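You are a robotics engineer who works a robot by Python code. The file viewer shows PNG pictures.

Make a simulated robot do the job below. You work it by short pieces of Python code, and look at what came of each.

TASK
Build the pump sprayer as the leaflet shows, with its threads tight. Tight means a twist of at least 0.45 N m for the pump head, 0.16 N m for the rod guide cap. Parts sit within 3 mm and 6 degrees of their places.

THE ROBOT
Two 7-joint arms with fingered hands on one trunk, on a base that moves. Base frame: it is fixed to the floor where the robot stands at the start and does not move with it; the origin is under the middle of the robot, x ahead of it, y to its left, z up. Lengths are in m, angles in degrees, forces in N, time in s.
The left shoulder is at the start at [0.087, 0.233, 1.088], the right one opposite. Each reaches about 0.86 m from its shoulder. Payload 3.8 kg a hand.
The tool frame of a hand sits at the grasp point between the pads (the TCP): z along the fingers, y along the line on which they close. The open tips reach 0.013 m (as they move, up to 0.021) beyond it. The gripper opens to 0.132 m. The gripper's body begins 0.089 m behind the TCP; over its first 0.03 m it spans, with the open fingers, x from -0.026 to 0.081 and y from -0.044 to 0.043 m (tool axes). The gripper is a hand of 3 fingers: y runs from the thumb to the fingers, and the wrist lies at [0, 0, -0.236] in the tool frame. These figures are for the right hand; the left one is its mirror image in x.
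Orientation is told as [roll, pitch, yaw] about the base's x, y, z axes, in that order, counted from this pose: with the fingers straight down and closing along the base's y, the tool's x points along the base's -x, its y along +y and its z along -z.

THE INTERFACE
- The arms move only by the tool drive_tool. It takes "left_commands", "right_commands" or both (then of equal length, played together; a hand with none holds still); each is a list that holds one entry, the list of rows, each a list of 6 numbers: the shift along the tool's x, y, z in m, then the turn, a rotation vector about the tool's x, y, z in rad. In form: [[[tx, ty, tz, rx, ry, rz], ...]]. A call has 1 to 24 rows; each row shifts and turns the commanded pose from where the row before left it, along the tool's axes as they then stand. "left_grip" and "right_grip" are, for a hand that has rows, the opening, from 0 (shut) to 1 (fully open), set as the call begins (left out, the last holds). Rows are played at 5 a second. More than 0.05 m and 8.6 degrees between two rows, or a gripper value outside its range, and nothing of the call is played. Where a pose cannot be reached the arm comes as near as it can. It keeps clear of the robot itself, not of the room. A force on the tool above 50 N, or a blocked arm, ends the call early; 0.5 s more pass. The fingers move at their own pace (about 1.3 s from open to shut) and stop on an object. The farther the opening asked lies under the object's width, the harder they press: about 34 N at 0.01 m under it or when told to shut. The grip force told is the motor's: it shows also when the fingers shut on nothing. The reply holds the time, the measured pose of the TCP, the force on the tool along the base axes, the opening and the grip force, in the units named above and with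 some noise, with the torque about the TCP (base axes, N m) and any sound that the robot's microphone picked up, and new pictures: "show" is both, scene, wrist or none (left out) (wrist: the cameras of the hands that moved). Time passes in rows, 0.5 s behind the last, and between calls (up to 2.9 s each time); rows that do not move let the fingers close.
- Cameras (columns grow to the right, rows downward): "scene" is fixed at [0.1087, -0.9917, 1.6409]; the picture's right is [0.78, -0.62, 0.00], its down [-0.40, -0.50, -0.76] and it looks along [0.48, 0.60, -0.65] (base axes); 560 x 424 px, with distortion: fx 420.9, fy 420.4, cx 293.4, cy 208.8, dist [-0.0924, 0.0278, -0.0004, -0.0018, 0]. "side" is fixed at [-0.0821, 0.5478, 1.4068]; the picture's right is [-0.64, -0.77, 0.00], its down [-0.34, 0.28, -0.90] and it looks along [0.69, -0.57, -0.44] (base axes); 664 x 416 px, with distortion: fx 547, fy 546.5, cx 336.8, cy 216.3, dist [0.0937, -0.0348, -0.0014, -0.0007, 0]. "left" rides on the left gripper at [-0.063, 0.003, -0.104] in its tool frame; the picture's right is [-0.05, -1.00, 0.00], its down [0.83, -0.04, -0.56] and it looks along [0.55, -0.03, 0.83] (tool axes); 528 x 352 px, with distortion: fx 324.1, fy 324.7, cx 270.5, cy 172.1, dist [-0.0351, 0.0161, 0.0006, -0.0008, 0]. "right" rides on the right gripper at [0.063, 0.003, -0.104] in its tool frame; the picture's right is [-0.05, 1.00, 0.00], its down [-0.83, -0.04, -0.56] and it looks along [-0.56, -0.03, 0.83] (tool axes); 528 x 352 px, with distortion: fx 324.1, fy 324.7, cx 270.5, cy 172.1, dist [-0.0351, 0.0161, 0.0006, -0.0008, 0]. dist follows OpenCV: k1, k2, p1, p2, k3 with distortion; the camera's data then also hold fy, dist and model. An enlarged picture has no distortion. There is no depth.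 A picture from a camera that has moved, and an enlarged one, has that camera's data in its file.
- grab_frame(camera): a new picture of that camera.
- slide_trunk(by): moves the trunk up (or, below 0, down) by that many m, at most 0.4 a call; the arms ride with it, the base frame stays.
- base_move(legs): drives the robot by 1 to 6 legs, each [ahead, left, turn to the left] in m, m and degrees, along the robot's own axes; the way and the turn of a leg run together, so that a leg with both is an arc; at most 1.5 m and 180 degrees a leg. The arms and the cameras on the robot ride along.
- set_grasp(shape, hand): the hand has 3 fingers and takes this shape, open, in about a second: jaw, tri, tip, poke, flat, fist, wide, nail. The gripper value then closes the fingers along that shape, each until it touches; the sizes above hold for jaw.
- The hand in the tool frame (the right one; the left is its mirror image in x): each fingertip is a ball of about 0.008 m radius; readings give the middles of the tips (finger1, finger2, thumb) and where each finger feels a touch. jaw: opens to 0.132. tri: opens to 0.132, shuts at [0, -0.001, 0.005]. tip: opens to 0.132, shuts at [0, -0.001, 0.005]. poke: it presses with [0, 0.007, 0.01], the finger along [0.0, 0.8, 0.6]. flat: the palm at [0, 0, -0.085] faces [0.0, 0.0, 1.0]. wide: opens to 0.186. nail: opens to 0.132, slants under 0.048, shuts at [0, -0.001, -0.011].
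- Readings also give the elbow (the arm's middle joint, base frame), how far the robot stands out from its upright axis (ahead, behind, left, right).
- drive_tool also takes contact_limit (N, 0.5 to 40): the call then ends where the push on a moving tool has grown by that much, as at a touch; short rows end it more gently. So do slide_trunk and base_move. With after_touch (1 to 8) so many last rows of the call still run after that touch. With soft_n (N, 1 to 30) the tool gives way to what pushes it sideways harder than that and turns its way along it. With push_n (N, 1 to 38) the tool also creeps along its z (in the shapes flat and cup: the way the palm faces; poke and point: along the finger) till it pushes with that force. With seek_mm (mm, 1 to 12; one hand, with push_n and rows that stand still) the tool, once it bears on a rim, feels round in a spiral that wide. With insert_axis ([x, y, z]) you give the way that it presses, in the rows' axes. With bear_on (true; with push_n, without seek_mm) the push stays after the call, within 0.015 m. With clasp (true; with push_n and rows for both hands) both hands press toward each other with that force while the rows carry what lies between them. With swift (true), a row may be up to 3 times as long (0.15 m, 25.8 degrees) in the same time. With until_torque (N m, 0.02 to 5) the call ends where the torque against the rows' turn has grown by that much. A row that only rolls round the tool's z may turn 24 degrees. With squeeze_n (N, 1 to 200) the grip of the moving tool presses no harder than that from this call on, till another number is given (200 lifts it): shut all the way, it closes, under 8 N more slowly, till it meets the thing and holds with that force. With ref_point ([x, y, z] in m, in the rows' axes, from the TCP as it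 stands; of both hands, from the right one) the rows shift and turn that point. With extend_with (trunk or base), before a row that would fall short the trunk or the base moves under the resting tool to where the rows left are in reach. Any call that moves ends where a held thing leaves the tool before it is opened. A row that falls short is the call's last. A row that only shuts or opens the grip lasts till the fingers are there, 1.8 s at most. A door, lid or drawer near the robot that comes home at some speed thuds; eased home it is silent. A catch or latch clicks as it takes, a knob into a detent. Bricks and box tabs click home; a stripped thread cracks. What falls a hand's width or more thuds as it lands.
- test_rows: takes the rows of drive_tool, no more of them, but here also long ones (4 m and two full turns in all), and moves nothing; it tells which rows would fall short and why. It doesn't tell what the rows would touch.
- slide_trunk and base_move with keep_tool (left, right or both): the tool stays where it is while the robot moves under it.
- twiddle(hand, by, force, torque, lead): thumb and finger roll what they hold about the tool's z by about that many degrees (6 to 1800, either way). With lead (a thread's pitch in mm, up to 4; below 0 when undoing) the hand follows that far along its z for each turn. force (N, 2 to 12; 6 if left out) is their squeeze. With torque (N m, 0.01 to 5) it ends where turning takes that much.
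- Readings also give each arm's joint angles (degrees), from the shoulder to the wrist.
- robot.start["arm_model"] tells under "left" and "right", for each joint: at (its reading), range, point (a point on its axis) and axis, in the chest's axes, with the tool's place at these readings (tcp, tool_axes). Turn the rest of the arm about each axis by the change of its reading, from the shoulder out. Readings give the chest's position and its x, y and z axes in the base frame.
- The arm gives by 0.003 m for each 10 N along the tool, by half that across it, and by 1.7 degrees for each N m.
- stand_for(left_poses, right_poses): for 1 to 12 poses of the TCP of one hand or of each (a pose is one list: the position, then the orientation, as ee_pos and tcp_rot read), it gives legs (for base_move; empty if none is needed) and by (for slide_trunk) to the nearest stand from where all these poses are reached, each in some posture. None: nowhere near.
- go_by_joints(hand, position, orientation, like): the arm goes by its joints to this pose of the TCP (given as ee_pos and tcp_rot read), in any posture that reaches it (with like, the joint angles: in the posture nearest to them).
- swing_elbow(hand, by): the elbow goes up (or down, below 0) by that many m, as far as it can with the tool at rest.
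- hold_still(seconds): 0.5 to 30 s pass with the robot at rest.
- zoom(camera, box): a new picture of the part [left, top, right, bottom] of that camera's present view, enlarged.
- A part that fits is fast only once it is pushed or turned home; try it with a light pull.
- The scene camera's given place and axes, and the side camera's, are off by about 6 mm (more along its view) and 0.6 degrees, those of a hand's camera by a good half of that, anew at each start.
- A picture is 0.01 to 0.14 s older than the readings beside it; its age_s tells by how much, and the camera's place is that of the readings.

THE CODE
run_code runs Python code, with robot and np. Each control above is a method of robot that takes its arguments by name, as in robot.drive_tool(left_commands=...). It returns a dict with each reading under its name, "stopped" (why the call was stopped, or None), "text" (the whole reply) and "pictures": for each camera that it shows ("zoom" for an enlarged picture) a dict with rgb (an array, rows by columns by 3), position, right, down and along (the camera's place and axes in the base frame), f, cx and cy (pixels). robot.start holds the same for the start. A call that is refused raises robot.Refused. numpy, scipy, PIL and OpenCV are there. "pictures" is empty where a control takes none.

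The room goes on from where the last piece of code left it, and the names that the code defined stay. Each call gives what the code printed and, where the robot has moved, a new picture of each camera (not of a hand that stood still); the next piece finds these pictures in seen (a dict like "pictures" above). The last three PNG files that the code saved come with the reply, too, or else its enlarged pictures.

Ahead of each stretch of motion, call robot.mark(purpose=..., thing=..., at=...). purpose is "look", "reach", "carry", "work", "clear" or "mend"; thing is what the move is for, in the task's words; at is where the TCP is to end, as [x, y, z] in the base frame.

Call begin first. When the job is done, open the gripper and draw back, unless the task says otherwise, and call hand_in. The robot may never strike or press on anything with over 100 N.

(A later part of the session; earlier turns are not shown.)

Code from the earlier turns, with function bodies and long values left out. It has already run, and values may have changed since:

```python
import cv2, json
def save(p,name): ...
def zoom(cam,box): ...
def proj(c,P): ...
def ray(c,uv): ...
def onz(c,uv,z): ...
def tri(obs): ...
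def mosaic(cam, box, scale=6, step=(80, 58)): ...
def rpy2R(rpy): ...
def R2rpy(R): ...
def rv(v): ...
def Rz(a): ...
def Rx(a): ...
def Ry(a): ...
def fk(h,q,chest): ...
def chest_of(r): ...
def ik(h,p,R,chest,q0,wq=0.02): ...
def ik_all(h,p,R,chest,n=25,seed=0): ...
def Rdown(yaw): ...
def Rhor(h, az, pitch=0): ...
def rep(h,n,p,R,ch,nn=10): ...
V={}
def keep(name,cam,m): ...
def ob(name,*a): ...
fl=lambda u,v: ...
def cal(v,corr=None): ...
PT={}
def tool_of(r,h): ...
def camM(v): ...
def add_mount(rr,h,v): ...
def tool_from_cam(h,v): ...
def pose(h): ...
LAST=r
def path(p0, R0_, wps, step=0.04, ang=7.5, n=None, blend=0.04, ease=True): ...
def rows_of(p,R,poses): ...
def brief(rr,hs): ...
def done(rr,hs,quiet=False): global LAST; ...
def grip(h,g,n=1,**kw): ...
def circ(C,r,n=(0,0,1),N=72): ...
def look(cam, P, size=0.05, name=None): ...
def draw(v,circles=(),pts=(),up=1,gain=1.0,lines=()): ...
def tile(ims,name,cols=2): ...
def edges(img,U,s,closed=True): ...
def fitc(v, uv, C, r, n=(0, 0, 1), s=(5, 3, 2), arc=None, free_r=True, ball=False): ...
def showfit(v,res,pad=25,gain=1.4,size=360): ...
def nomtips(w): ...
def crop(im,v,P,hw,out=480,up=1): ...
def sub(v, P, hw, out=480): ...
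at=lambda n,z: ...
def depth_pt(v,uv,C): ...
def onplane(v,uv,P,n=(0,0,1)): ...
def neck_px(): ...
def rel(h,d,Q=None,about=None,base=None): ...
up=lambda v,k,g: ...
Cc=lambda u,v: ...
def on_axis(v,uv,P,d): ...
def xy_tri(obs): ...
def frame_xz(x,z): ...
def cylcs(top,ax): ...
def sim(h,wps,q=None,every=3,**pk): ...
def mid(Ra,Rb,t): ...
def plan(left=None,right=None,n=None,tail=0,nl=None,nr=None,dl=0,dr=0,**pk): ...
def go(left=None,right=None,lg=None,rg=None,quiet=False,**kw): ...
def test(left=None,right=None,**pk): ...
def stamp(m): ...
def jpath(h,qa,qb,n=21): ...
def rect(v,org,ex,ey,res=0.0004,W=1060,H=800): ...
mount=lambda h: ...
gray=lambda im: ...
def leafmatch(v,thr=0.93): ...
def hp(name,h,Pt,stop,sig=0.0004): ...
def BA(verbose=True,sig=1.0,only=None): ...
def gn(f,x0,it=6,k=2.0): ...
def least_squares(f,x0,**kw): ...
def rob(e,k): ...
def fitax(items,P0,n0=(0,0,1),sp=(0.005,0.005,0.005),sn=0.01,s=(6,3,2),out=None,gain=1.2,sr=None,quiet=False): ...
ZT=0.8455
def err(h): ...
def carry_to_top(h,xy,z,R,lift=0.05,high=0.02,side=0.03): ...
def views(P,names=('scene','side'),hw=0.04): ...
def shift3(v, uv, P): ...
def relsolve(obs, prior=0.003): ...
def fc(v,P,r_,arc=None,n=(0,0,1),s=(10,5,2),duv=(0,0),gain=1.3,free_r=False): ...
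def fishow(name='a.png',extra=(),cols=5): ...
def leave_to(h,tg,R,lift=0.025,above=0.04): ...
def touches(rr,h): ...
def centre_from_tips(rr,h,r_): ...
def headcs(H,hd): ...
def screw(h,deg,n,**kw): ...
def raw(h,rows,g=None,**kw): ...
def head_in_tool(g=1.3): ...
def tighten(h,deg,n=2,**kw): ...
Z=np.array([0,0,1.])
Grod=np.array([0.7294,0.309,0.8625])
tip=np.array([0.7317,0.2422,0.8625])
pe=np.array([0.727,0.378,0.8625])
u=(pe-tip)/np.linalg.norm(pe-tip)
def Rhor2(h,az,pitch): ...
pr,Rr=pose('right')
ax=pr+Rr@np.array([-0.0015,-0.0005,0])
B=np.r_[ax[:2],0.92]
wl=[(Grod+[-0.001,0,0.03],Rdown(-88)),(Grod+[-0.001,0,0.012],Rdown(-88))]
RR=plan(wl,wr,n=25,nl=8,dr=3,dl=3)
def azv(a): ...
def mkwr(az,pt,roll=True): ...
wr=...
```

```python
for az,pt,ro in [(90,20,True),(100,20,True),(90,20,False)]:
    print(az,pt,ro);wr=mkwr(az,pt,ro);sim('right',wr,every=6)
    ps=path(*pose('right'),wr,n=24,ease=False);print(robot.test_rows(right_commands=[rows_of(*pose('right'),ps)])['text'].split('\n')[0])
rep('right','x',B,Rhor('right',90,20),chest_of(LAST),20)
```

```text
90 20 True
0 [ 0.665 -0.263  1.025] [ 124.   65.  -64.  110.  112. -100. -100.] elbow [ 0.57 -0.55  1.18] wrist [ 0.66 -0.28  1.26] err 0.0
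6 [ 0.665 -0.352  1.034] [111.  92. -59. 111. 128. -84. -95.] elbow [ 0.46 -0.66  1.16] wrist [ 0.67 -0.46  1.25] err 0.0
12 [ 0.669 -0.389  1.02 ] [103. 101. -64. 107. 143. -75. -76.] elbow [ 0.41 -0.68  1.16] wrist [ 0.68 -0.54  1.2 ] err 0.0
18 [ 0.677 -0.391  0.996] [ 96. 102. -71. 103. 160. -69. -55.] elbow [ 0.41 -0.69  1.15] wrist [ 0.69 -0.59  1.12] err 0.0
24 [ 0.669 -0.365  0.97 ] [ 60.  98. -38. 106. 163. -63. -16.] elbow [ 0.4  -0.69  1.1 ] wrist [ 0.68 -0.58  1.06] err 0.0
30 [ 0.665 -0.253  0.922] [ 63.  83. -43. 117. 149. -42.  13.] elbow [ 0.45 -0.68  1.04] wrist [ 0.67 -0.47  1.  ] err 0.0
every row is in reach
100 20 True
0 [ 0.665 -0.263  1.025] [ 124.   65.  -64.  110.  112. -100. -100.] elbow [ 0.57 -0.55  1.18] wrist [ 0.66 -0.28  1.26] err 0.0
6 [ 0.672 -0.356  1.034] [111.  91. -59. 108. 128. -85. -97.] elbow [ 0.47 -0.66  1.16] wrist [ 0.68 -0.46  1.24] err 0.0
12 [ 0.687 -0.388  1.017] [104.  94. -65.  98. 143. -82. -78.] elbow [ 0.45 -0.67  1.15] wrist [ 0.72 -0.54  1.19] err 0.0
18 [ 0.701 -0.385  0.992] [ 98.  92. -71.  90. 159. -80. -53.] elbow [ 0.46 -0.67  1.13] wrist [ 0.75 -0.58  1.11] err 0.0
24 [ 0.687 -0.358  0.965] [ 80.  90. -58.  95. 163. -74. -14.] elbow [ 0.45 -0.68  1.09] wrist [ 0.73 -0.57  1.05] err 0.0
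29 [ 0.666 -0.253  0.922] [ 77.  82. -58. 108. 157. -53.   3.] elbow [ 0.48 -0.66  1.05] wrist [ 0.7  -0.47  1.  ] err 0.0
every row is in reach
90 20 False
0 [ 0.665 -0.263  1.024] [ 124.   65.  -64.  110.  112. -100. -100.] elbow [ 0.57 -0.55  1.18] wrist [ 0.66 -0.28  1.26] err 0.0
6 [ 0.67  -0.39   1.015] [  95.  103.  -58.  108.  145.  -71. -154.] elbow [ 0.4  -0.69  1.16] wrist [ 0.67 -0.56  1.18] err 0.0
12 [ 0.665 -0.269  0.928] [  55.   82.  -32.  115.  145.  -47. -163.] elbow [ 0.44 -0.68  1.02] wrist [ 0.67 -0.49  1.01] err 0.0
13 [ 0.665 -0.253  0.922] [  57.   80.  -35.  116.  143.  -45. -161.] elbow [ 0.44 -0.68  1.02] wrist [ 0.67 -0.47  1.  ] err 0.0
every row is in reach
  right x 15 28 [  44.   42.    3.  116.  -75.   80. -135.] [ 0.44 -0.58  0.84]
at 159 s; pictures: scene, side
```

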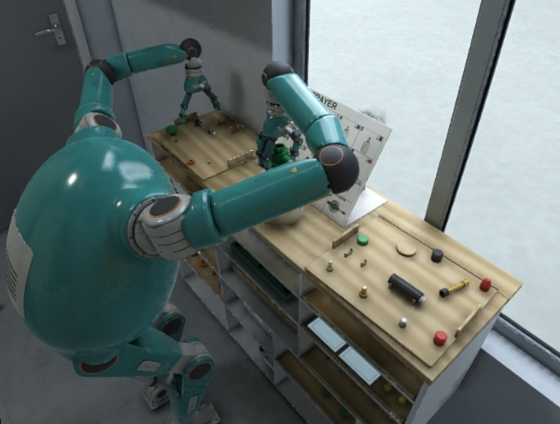

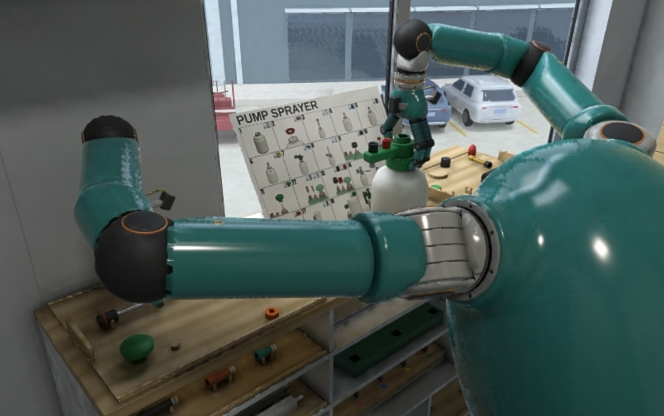

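```python
B=np.r_[ax[:2],0.912]
wr=mkwr(88,18,True)[:-1]
RR=plan(None,wr,n=26,dr=2);print(np.degrees(np.linalg.norm(np.array(RR['right'])[:,3:],axis=1)).max())
wl=[(Grod+[-0.001,0,0.03],Rdown(-88)),(Grod+[-0.001,0,0.010],Rdown(-88))]
rr=go(wl,wr,lg=0.3,rg=1.0,n=27,nl=8,dr=2,dl=3)
```

```text
8.297379236342971
t 167.8 stopped: None
  left p [0.728  0.3116 0.8697] rpy [ -0.2  -0.  -88.3] F [0.1, -0.2, -0.1] M [-0.03, -0.02, 0.0] w 0.0391 gf 0.1 q [74.8, 91.7, -44.9, 90.5, -85.1, 90.8, -158.6]
   tips [[-0.0124, 0.0285, 0.0051], [0.0118, 0.0277, 0.0049], [-0.0006, -0.0291, 0.0048]]
  right p [ 0.6645 -0.3247  0.937 ] rpy [  0.7  71.9 -91.2] F [-0.4, -0.3, -0.1] M [0.0, -0.03, -0.01] w 0.1314 gf 0.0 q [43.9, 87.7, -24.1, 111.5, 155.9, -52.6, 5.8]
   tips [[0.0112, 0.073, 0.006], [-0.0115, 0.0729, 0.0046], [0.0, -0.0753, 0.0044]]
  | left joints allow a turn about the tool's z of: [10.0, -330.0]
  | right joints allow a turn about the tool's z of: [170.0, -210.0]
at 168 s; pictures: scene, right, left, side
```

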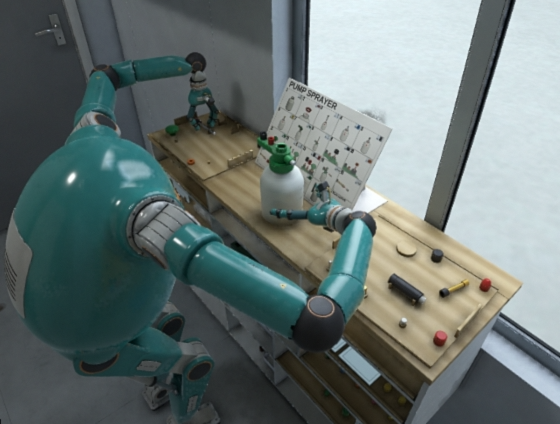

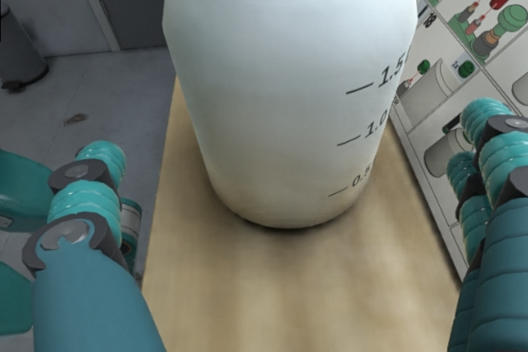

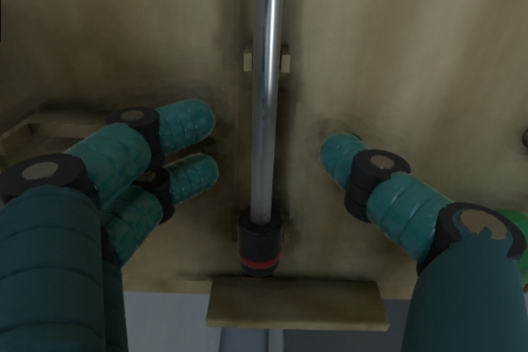

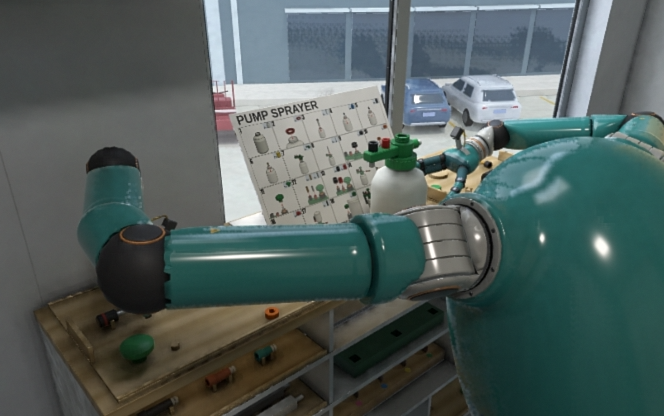

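```python
H=np.array([0.665,-0.248,1.068]);hd=azv(88.7)
look('side',H+[0,0.02,-0.02],0.09,'sd13');look('scene',H+[0,0.02,-0.02],0.09,'sc6')
out=[]
H,n=fitax([('sd13',0,0.0149,(0,180)),('sd13',0,0.0122,None),('sd13',-0.0125,0.0235,[(170,390)]),('sd13',-0.041,0.0325,[(190,380)]),('sd13',-0.0645,0.032,(200,340)),
 ('sc6',0,0.0149,(0,180)),('sc6',0,0.0122,None),('sc6',-0.0125,0.0235,[(170,390)]),('sc6',-0.041,0.0325,[(170,290)]),('sc6',-0.0645,0.032,(200,300))],H,s=(8,4,2),out=out,sr=0.0004)
m=keep('R10','right',robot.grab_frame(camera='right')['pictures']['right'])
Bb=np.r_[H[:2],0.85]
m2=keep('L16','left',mosaic('left',[130,0,400,300],3))
tile([draw('sd13',headcs(H,hd)),draw('sc6',headcs(H,hd)),draw(keep('R10','right',mosaic('right',[0,0,528,352],1.2)),[(Bb,0.06),(Bb+0.05*Z,0.06),(Bb+0.1*Z,0.06)]),cv2.resize(draw(m2,[(pe,0.0105,u),(pe-0.03*u,0.0105,u),(tip+0.06*u,0.004,u),(tip+0.08*u,0.004,u),(tip+0.03*u,0.004,u)],gain=1.8),None,fx=0.6,fy=0.6)],'a.png')
```

```text
fit [ 0.6704 -0.2457  1.0677] axis [0. 0. 1.] tilt 0.0 err [0.75, 0.42, 0.76, 1.29, 0.69, 0.59, 0.24, 0.38, 0.89, 0.39] ('dr', array([-0., -0.,  0.,  0., -0., -0., -0.,  0.,  0., -0.]))
at 168 s; pictures: a.png
```

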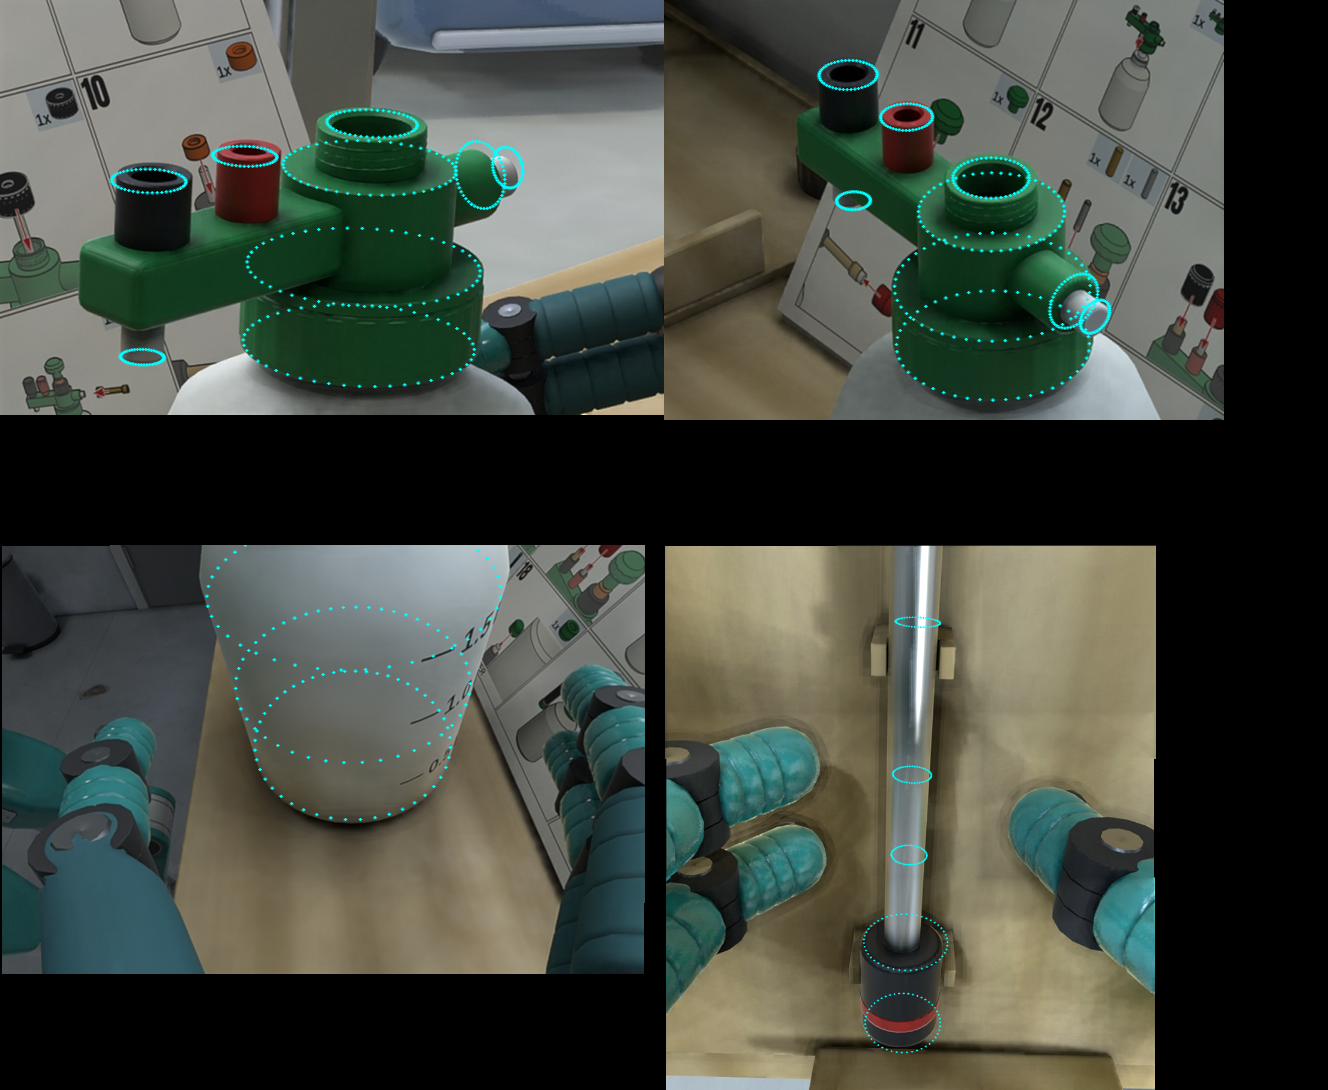

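```python
B=np.array([0.671,-0.2462,0.912]);Rf=Rhor('right',88,18)
pl,Rl=pose('left')
rr=go([(np.array([pl[0]+0.0005,pl[1],0.867]),Rdown(-88))],[(B-0.06*Rf[:,2],Rf),(B-0.003*Rf[:,2],Rf)],n=5,nl=2)
print(rr['right_ft_force'])
rr=done(robot.drive_tool(left_commands=[[[0.]*6]],right_commands=[[[0.]*6]],left_grip=0.0,right_grip=0.0,squeeze_n=15),['left','right'])
```

```text
t 169.2 stopped: None
  left p [0.7289 0.3103 0.8691] rpy [ -0.1  -0.1 -87.7] F [-0.1, 0.4, -0.3] M [-0.01, -0.02, -0.05] w 0.0391 gf 0.0 q [74.9, 92.0, -44.7, 90.7, -85.0, 90.7, -158.1]
   tips [[-0.0124, 0.0285, 0.0051], [0.0118, 0.0277, 0.0049], [-0.0006, -0.0291, 0.0048]]
  right p [ 0.6705 -0.2476  0.9114] rpy [  0.1  72.  -91.6] F [0.8, -0.8, 0.1] M [-0.01, 0.02, 0.0] w 0.1314 gf 0.0 q [52.1, 75.2, -30.2, 115.2, 138.2, -44.9, 20.1]
   tips [[0.0112, 0.073, 0.006], [-0.0115, 0.0729, 0.0046], [0.0, -0.0753, 0.0044]]
  | left joints allow a turn about the tool's z of: [10.0, -330.0]
  | right joints allow a turn about the tool's z of: [170.0, -210.0]
[0.8, -0.8, 0.1]
t 171.0 stopped: None
  left p [0.7291 0.3103 0.8692] rpy [ -0.1  -0.1 -87.7] F [1.6, -0.2, 0.7] M [0.05, -0.03, -0.04] w 0.0044 gf 15.2 q [74.9, 92.0, -44.7, 90.7, -85.0, 90.7, -158.1]
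   tips [[-0.0122, 0.0109, 0.0052], [0.0122, 0.0116, 0.0065], [-0.0002, -0.0081, 0.0041]]
  right p [ 0.6705 -0.2478  0.9114] rpy [  0.3  72.  -91.5] F [-0.1, 0.4, 0.1] M [0.01, 0.01, -0.05] w 0.1128 gf 14.6 q [52.0, 75.3, -30.2, 115.2, 138.2, -44.9, 20.0]
   tips [[0.0107, 0.0639, 0.0042], [-0.0128, 0.0646, 0.0051], [0.0, -0.0668, 0.0039]]
  | left_mean force: [0.49, -0.04, 0.43]
  | left_touch: [[-0.0109, 0.0051, 0.0053], [0.0119, 0.0062, 0.0071], [-0.0002, -0.0031, 0.0049]]
  | right_mean force: [-0.29, -0.05, -0.16]
  | right_touch: [[0.0109, 0.0583, 0.0009], [-0.0119, 0.0594, 0.0035], [0.0001, -0.0601, 0.0049]]
  | left joints allow a turn about the tool's z of: [10.0, -330.0]
  | right joints allow a turn about the tool's z of: [170.0, -210.0]
at 171 s; pictures: scene, right, left, side
```

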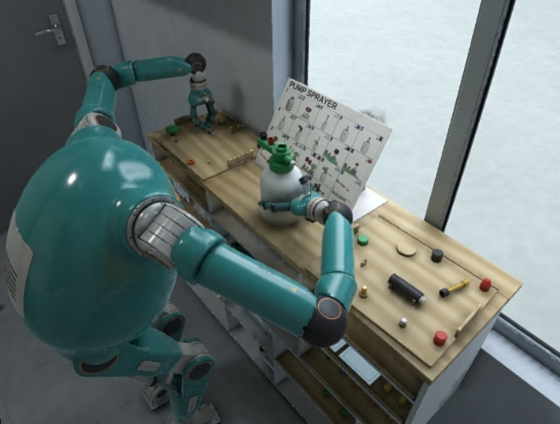

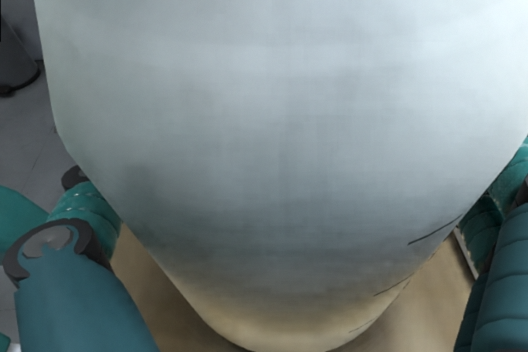

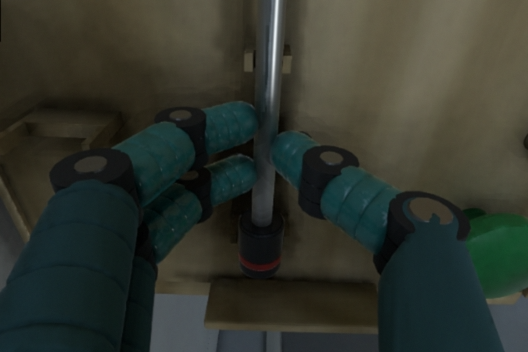

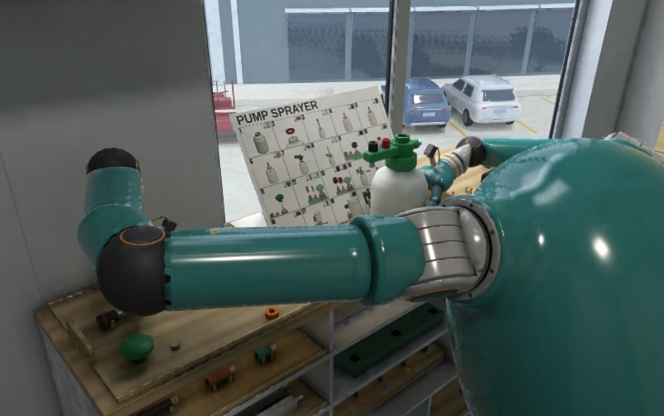

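```python
pl,Rl=pose('left');Rh=Rhor('left',-88,0)
rod_end_t=np.array([0.0677,0.0013,0.006])
tg=H+[0,0,0.009]-Rh@rod_end_t
robot.mark(purpose='carry',thing='piston rod',at=list(tg-[0,0,0.045]))
wl=[(pl+[0,0,0.05],Rl),(pl+[-0.005,-0.06,0.14],mid(Rl,Rh,0.12)),(np.array([0.69,0.0,1.14]),mid(Rl,Rh,0.7)),(tg+[0,0.11,0.025],Rh),(tg+[0,0.02,0.02],Rh),(tg,Rh)]
test(wl)
rr=go(wl)
```

```text
19 rows; every row is in reach
left fingertips at the last pose, as now bent (base frame): [[0.678, -0.245, 1.155], [0.678, -0.246, 1.131], [0.658, -0.245, 1.143]]
t 175.2 stopped: None
  left p [ 0.6668 -0.2418  1.1428] rpy [  22.1  -89.8 -110.3] F [-0.1, -1.0, 0.2] M [-0.01, 0.01, -0.01] w 0.0041 gf 15.5 q [95.4, 60.4, -48.2, 118.9, -56.5, 18.4, -119.1]
   tips [[-0.0117, 0.0108, 0.0041], [0.0114, 0.0099, 0.0046], [-0.0002, -0.0081, 0.0041]]
  | left_touch: [[-0.0118, 0.0051, 0.006], [0.0105, 0.0047, 0.006], [0.0004, -0.0044, 0.0072]]
  | right_touch: [[0.0113, 0.0588, 0.001], [-0.0125, 0.0585, 0.0035], [0.0004, -0.0604, 0.0052]]
  | left joints allow a turn about the tool's z of: [70.0, -360.0]
at 175 s; pictures: scene, left, side
```

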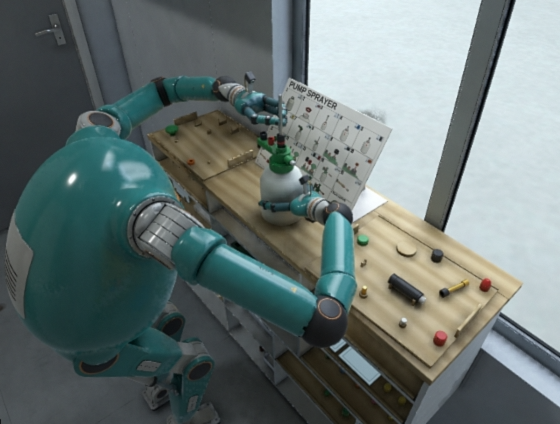

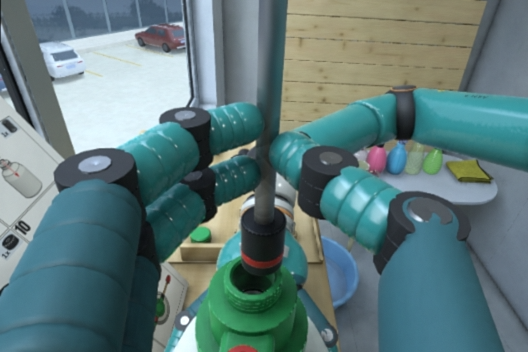

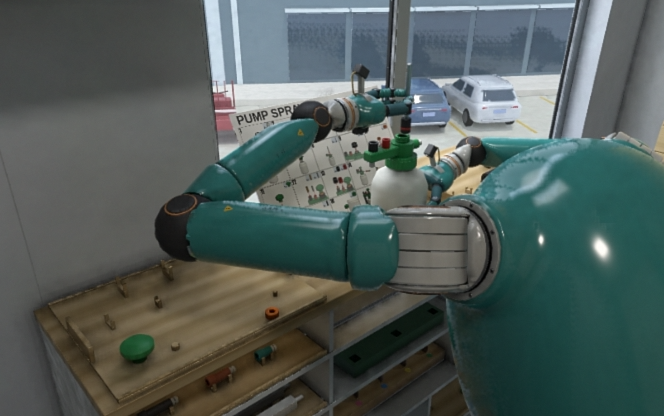

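```python
pl,Rl=pose('left');E=pl+Rl@rod_end_t;print(E,H)
look('side',H+[0,0,0.04],0.10,'sd14');look('scene',H+[0,0,0.04],0.10,'sc7');keep('L17','left',mosaic('left',[195,170,335,345],4))
cs=[(H,0.0122),(H,0.0149),(H-0.0125*Z,0.0235),(E,0.0103),(E+0.03*Z,0.0103),(E+0.136*Z,0.004)]
tile([draw(sub('sd14',H+0.02*Z,0.035),cs),draw(sub('sc7',H+0.02*Z,0.035),cs),draw('L17',cs),draw(sub('sc7',H+0.08*Z,0.07),cs)],'a.png',2)
```

```text
[ 0.6684 -0.2475  1.0751] [ 0.6704 -0.2457  1.0677]
at 175 s; pictures: a.png
```

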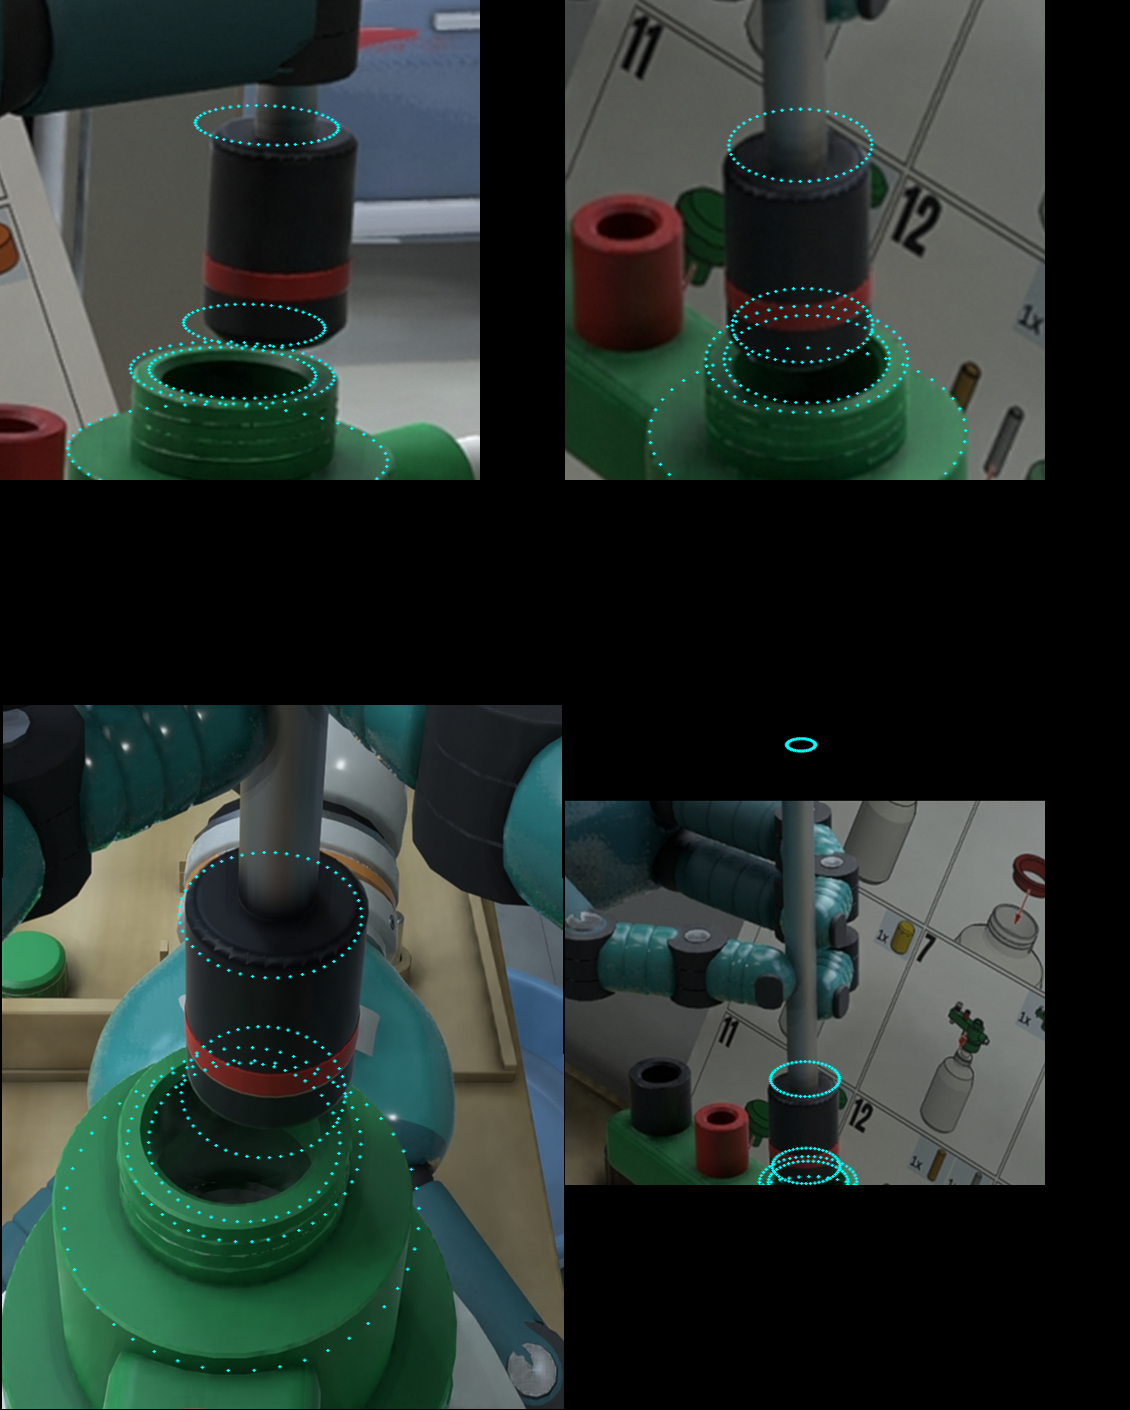

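```python
E1=np.array([H[0]-0.0040,H[1]-0.0041,1.074])
w1=rel('left',[0.0040,0.0041,-0.001],Rx(1.3),E1)
w2=(w1[0]+[0,0,-0.004],w1[1]);w3=(w1[0]+[0,0,-0.039],w1[1])
p0=pose('left')
rows=rows_of(*p0,[(0.5*(p0[0]+w1[0]),mid(p0[1],w1[1],0.5)),w1,w2]+[(w2[0]+(w3[0]-w2[0])*k/7,w1[1]) for k in range(1,8)])
rr=raw('left',rows,contact_limit=5)
```

```text
t 177.6 stopped: None
  left p [ 0.6719 -0.2393  1.1021] rpy [  1.9 -88.7 -90. ] F [-0.7, 0.1, -0.5] M [0.02, 0.08, -0.02] w 0.0041 gf 15.2 q [89.9, 58.9, -47.6, 118.5, -57.5, 19.9, -123.3]
   tips [[-0.0117, 0.0108, 0.0041], [0.0123, 0.0083, 0.0051], [-0.0002, -0.0081, 0.0041]]
  | left_touch: [[-0.0125, 0.0053, 0.0059], [0.0115, 0.004, 0.0071], [-0.0001, -0.0043, 0.0065]]
  | right_touch: [[0.0106, 0.0588, 0.0017], [-0.0117, 0.0591, 0.0029], [-0.0004, -0.0597, 0.0048]]
  | left joints allow a turn about the tool's z of: [60.0, -360.0]
at 178 s; pictures: scene, left, side
```

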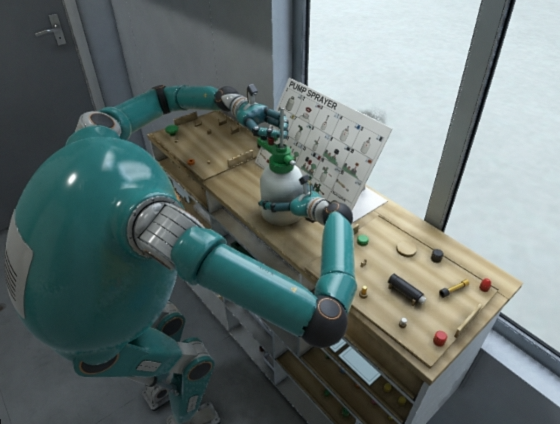

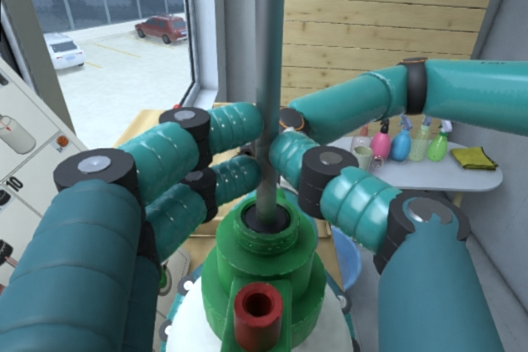

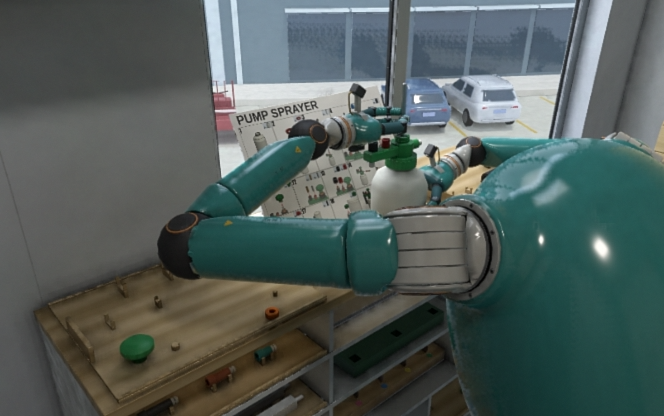

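```python
look('side',H+[0,0.04,0.02],0.11,'sd15');look('scene',H+[0,0.03,0.04],0.11,'sc8')
tile([draw('sd15',gain=1.2),draw('sc8',gain=1.4)],'a.png',2)
```

```text
at 178 s; pictures: a.png
```

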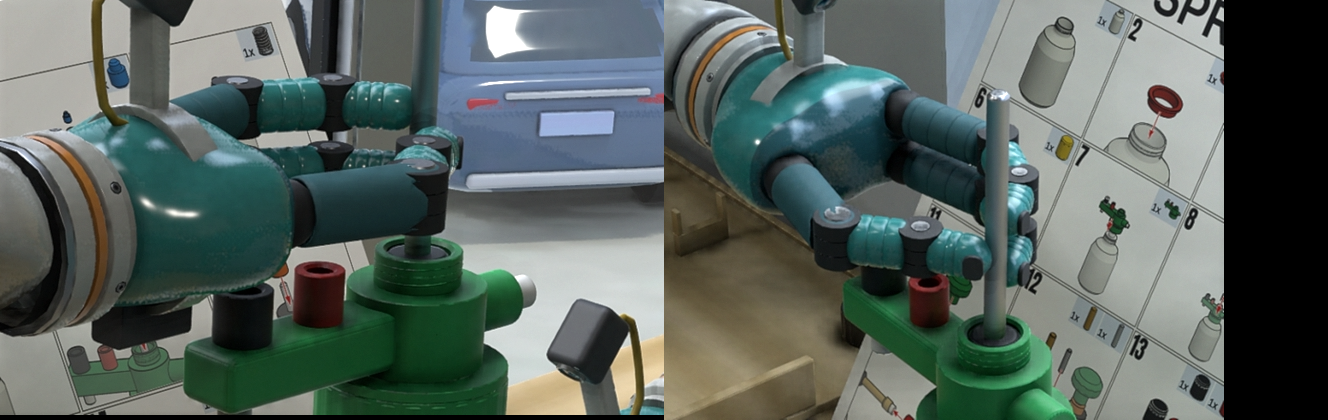

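```python
rr=go([rel('left',[0,0,-0.003])],n=2,squeeze_n=3,contact_limit=4)
rr=grip('left',0.011/0.132,n=2)
look('side',H+[0,0.02,0.02],0.11,'sd15');look('scene',H+[0,0.02,0.04],0.11,'sc8')
tile([draw('sd15',gain=1.2),draw('sc8',gain=1.4)],'a.png',2)
```

```text
t 178.5 stopped: None
  left p [ 0.6716 -0.2384  1.0981] rpy [ -2.7 -88.6 -85.4] F [-0.6, -0.1, -0.3] M [0.0, 0.03, 0.01] w 0.0047 gf 3.6 q [89.4, 58.8, -47.6, 118.7, -57.7, 19.8, -123.6]
   tips [[-0.0118, 0.0103, 0.0052], [0.0122, 0.0096, 0.0059], [0.0002, -0.0102, 0.0043]]
  | left_touch: [[-0.0111, 0.0042, 0.0072], [0.0113, 0.004, 0.0079], [0.0006, -0.0042, 0.0074]]
  | right_touch: [[0.0116, 0.0593, 0.001], [-0.0121, 0.0596, 0.0028], [0.0001, -0.0604, 0.005]]
  | left joints allow a turn about the tool's z of: [60.0, -360.0]
t 179.9 stopped: None
  left p [ 0.6716 -0.2384  1.0984] rpy [ -1.7 -88.6 -86.4] F [0.1, 0.1, 0.7] M [-0.01, -0.04, -0.03] w 0.0118 gf 0.1 q [89.5, 58.8, -47.6, 118.7, -57.7, 19.8, -123.6]
   tips [[-0.012, 0.0128, 0.0053], [0.0119, 0.0138, 0.005], [0.0005, -0.0139, 0.0033]]
  | left_mean force: [-0.16, 0.05, 0.09]
  | right_mean force: [0.13, 0.14, 0.02]
  | right_touch: [[0.011, 0.0591, 0.0011], [-0.0117, 0.059, 0.0028], [0.0003, -0.0601, 0.0054]]
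  | left joints allow a turn about the tool's z of: [60.0, -360.0]
at 180 s; pictures: scene, left, side, a.png
```

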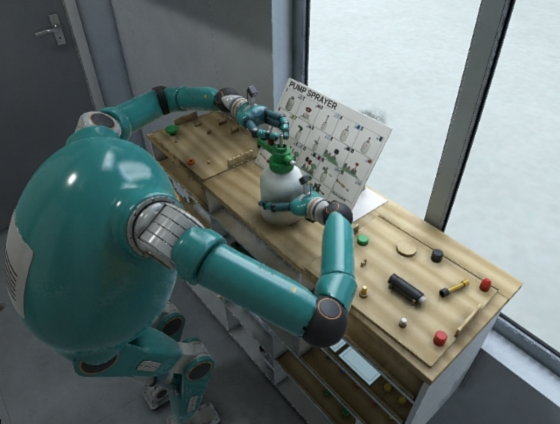

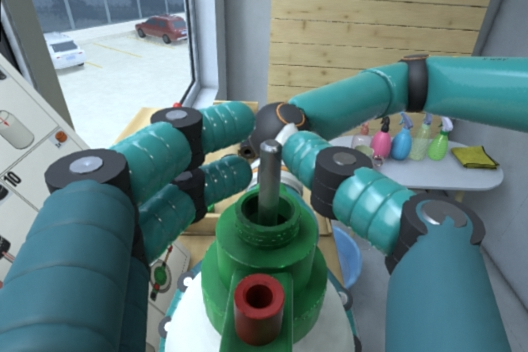

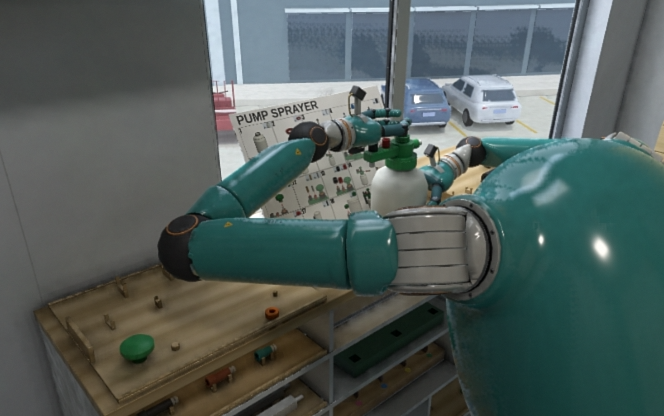

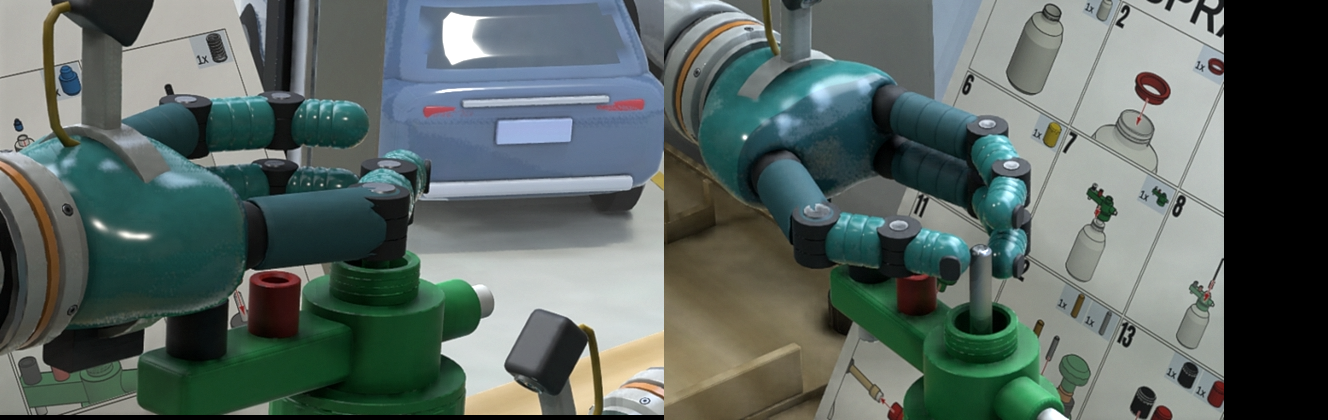

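```python
G=PT['guidecap'];print(G)
look('scene',G+[0,0,0.05],0.25,'sc9')
ims=[draw('sc9',[(G,0.0175)],gain=1.5,lines=[([0.87,0.1,0.85],[0.87,0.1,1.2]),([0.87,0.1,0.85],[0.87,0.4,0.85])])]
for k in V:
    v=V[k];c=cal(v);uv=proj(c,G)[0];Hh,W=v['rgb'].shape[:2]
    if 10<uv[0]<W-10 and 10<uv[1]<Hh-10 and (G-c['position'])@c['along']>0: print(k,v['cam'],uv.round(),round(c['f']/((G-c['position'])@c['along'])))
b=robot.grab_frame(camera='side')['pictures']['side'];b=dict(b);b['cam']='side'
ims.append(draw(b,[(G,0.0175)],gain=1.3,lines=[([0.87,0.1,0.85],[0.87,0.1,1.2]),([0.87,0.1,0.85],[0.87,0.4,0.85])]))
tile(ims,'a.png')
```

```text
[0.8337 0.0827 0.8643]
mL scene [ 74. 431.] 1705
mS2 scene [685. 290.] 1705
mS side [909.  79.] 2402
R0 right [1482.  481.] 1608
side0 side [139. 799.] 2402
sc1 scene [747. 291.] 1705
side1 side [ 42. 797.] 2402
R3 right [1547.  353.] 1908
sc3 scene [ 74. 286.] 1705
sc4 scene [54. 21.] 3390
sc6 scene [172. 144.] 2275
sc7 scene [151. 281.] 1931
sc8 scene [196. 292.] 1784
sc9 scene [285. 261.] 1065
at 180 s; pictures: a.png
```

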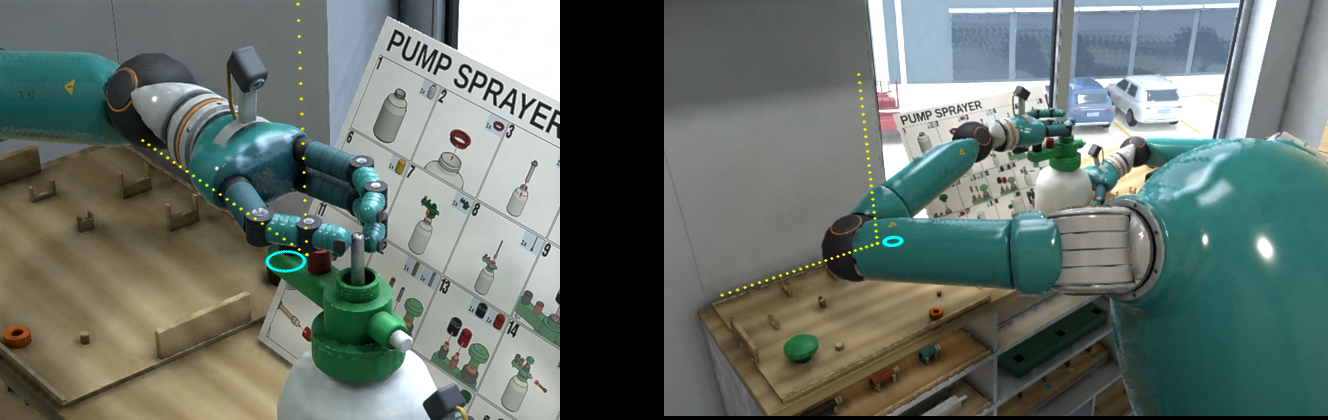

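```python
s9=cal('sc9');bb=cal(b)
def vplane(c,uv1,uv2):
    n=np.cross(ray(c,uv1),ray(c,uv2));return n/np.linalg.norm(n),c['position']
n1,p1=vplane(s9,(327,10),(329,120));n2,p2=vplane(bb,(868-664,10),(884-664,180))
for z in (0.9,1.1,1.3):
    xy=np.linalg.solve(np.array([n1[:2],n2[:2]]),[n1@p1-n1[2]*z,n2@p2-n2[2]*z]);print(z,xy)
cs=[(G,0.0175),(np.r_[G[:2],ZT],0.0175)]
tile([draw(sub(k,G-0.005*Z,0.06),cs,gain=1.6) for k in ['mS','mS2','R3','sc1']],'a.png')
```

```text
0.9 [0.8766 0.0678]
1.1 [0.8765 0.0661]
1.3 [0.8765 0.0645]
at 180 s; pictures: a.png
```

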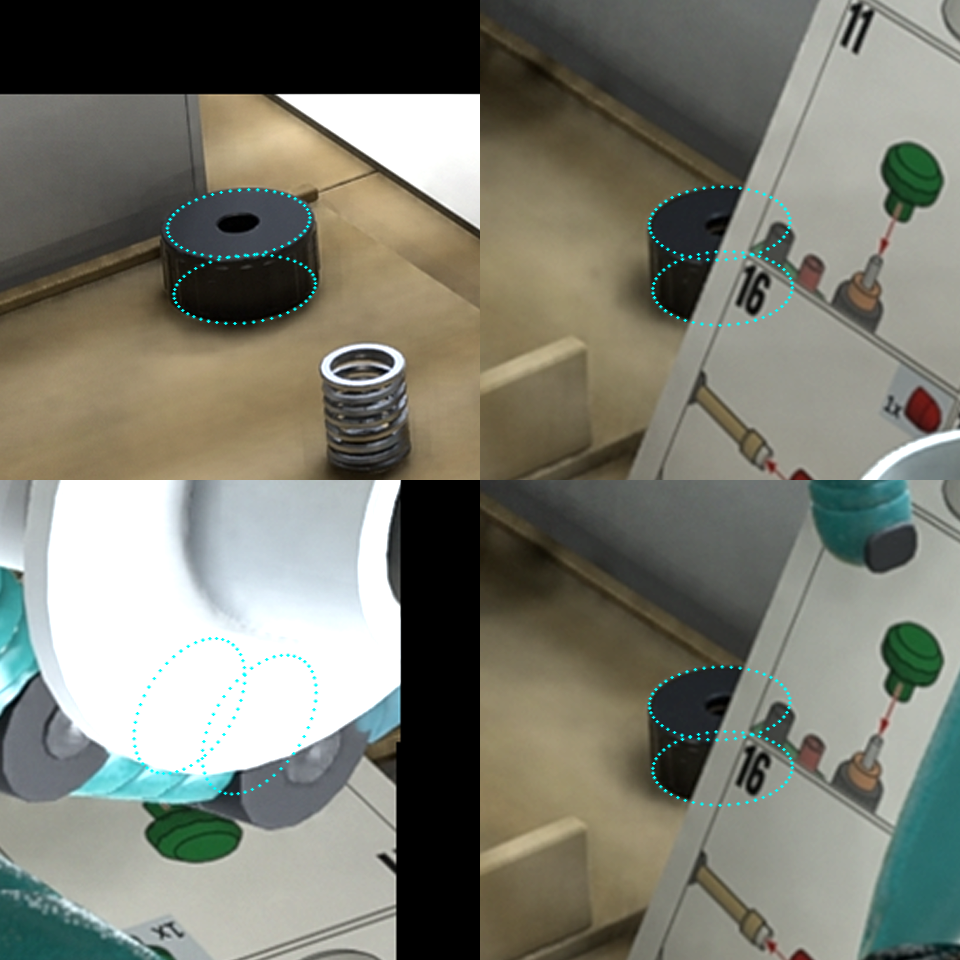

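```python
c=dict(robot.grab_frame(camera='left')['pictures']['left']);c['cam']='left';pl,Rl=pose('left')
def tp(uv,x):
    P=onplane(c,uv,pl+Rl[:,0]*x,Rl[:,0]);return (Rl.T@(P-pl)).round(4)
for nm,L in dict(w039=[((381,161),-0.0095),((487,222),-0.0105),((133,117),-0.0215),((45,170),-0.0225)],w012=[((343,158),-0.0095),((437,211),-0.0105),((176,118),-0.0215),((87,162),-0.0225)],
   w132=[((491,167),-0.0095),((520,228),-0.0105),((33,120),-0.0215),((0,180),-0.0225)]).items():
    print(nm,[tp(*l) for l in L])
# leaflet's left edge
for k in ['sc9']:
    pass
n1,p1=vplane(s9,(386,17),(258,343));n2,p2=vplane(bb,(895-664,115),(927-664,217))
for z in (0.85,0.9,0.95,1.0,1.05,1.1):
    xy=np.linalg.solve(np.array([n1[:2],n2[:2]]),[n1@p1-n1[2]*z,n2@p2-n2[2]*z]);print(z,xy)
save(draw(sub('mS',[0.80,0.03,0.88],0.12,800),gain=1.3),'a.png')
```

```text
w039 [array([-0.0095, -0.0359, -0.0154]), array([-0.0105, -0.0543, -0.0442]), array([-0.0215,  0.0404, -0.0163]), array([-0.0225,  0.0483, -0.0465])]
w012 [array([-0.0095, -0.0237, -0.0145]), array([-0.0105, -0.0431, -0.0406]), array([-0.0215,  0.028 , -0.0158]), array([-0.0225,  0.0411, -0.0427])]
w132 [array([-0.0095, -0.072 , -0.0161]), array([-0.0105, -0.0617, -0.0459]), array([-0.0215,  0.0669, -0.0208]), array([-0.0225,  0.055 , -0.0507])]
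0.85 [0.764  0.0192]
0.9 [0.7908 0.0187]
0.95 [0.8177 0.0182]
1.0 [0.8446 0.0177]
1.05 [0.8715 0.0172]
1.1 [0.8984 0.0167]
at 180 s; pictures: a.png
```

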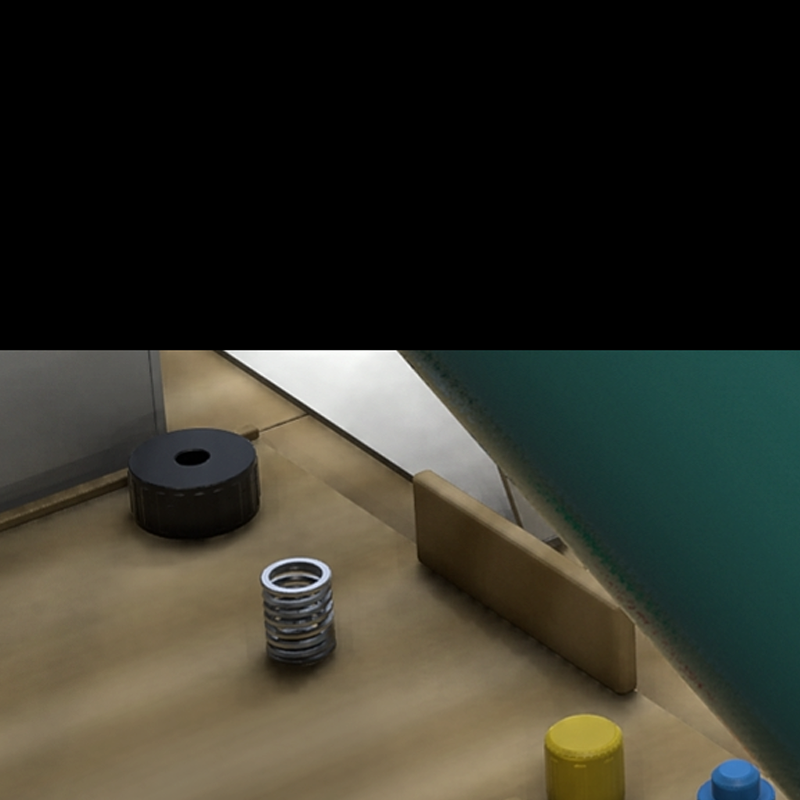

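```python
def hand_spheres(h,w):
    sg=1 if h=='right' else -1
    ws=[0.0,0.012,0.039,0.132]
    ty=w/2+0.008
    d_y=np.interp(w,ws,[0.021,0.026,0.038,0.070]);k_y=np.interp(w,ws,[0.038,0.042,0.052,0.060]);k_z=np.interp(w,ws,[-0.040,-0.0415,-0.045,-0.048])
    S_=[]
    for x,s in ((0.012,1),(-0.012,1),(0,-1)):
        ch=[np.array([x,s*ty,0.005]),np.array([x,s*d_y,-0.016]),np.array([x,s*k_y,k_z]),np.array([x,s*0.028,-0.088])]
        for (a,b),(ra,rb) in zip(zip(ch,ch[1:]),[(0.0085,0.011),(0.011,0.0125),(0.0125,0.0125)]):
            for t in np.linspace(0,1,5): S_.append((a+(b-a)*t,ra+(rb-ra)*t))
    for z in (-0.11,-0.135):
        for y in (-0.017,0,0.017): S_.append((np.array([0,y,z]),0.028))
    for z in (-0.165,-0.2,-0.236): S_.append((np.array([0,0,z]),0.042))
    for z in (-0.15,-0.18):
        for y in (-0.012,0.012): S_.append((np.array([-sg*0.042,y,z]),0.01))
    S_.append((np.array([sg*0.068,0.003,-0.112]),0.02));S_.append((np.array([sg*0.04,0.003,-0.125]),0.012))
    return np.array([s[0] for s in S_]),np.array([s[1] for s in S_])
def boxd(P,lo,hi): return np.linalg.norm(np.maximum(np.maximum(np.array(lo)-P,P-np.array(hi)),0),axis=-1)
def leafd(P):
    e=np.array([0.54,0,1.]);e/=np.linalg.norm(e);n=np.array([e[2],0,-e[0]]);Q=P-np.array([0.76,0,0.843])
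    return boxd(np.stack([Q@e,P[:,1],Q@n],1),[0,-0.41,0],[0.3,0.018,0.004])
def clear(h,p,R,w):
    C,r=hand_spheres(h,w);P=p+C@R.T
    return dict(wall=(boxd(P,[0.8765,0.066,0.8],[1.2,1,2])-r).min(),leaf=(leafd(P)-r).min(),th=(boxd(P,[0.66,0.04,0.84],[0.765,0.052,0.877])-r).min())
def Rlean(yaw,lean): return Rdown(yaw)@Ry(lean)
for yaw in (150,160,170):
    for lean in (10,14,18):
        R=Rlean(yaw,lean);p=np.r_[G[:2],0.8575]-0.005*R[:,2]
        cl=[clear('left',p-d*R[:,2],R,0.05) for d in (0,0.02,0.04,0.06,0.09)]
        print(yaw,lean,R[:,2].round(2),{k:round(min(c[k] for c in cl)*1000) for k in cl[0]})
```

```text
150 10 [ 0.15 -0.09 -0.98] {'wall': 11, 'leaf': 7, 'th': 21}
150 14 [ 0.21 -0.12 -0.97] {'wall': 14, 'leaf': 7, 'th': 18}
150 18 [ 0.27 -0.15 -0.95] {'wall': 17, 'leaf': 9, 'th': 16}
160 10 [ 0.16 -0.06 -0.98] {'wall': 15, 'leaf': 3, 'th': 26}
160 14 [ 0.23 -0.08 -0.97] {'wall': 22, 'leaf': 4, 'th': 24}
160 18 [ 0.29 -0.11 -0.95] {'wall': 23, 'leaf': 6, 'th': 21}
170 10 [ 0.17 -0.03 -0.98] {'wall': 17, 'leaf': 1, 'th': 33}
170 14 [ 0.24 -0.04 -0.97] {'wall': 28, 'leaf': 2, 'th': 31}
170 18 [ 0.3  -0.05 -0.95] {'wall': 29, 'leaf': 2, 'th': 28}
at 180 s; pictures: none, as the robot has not moved
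```

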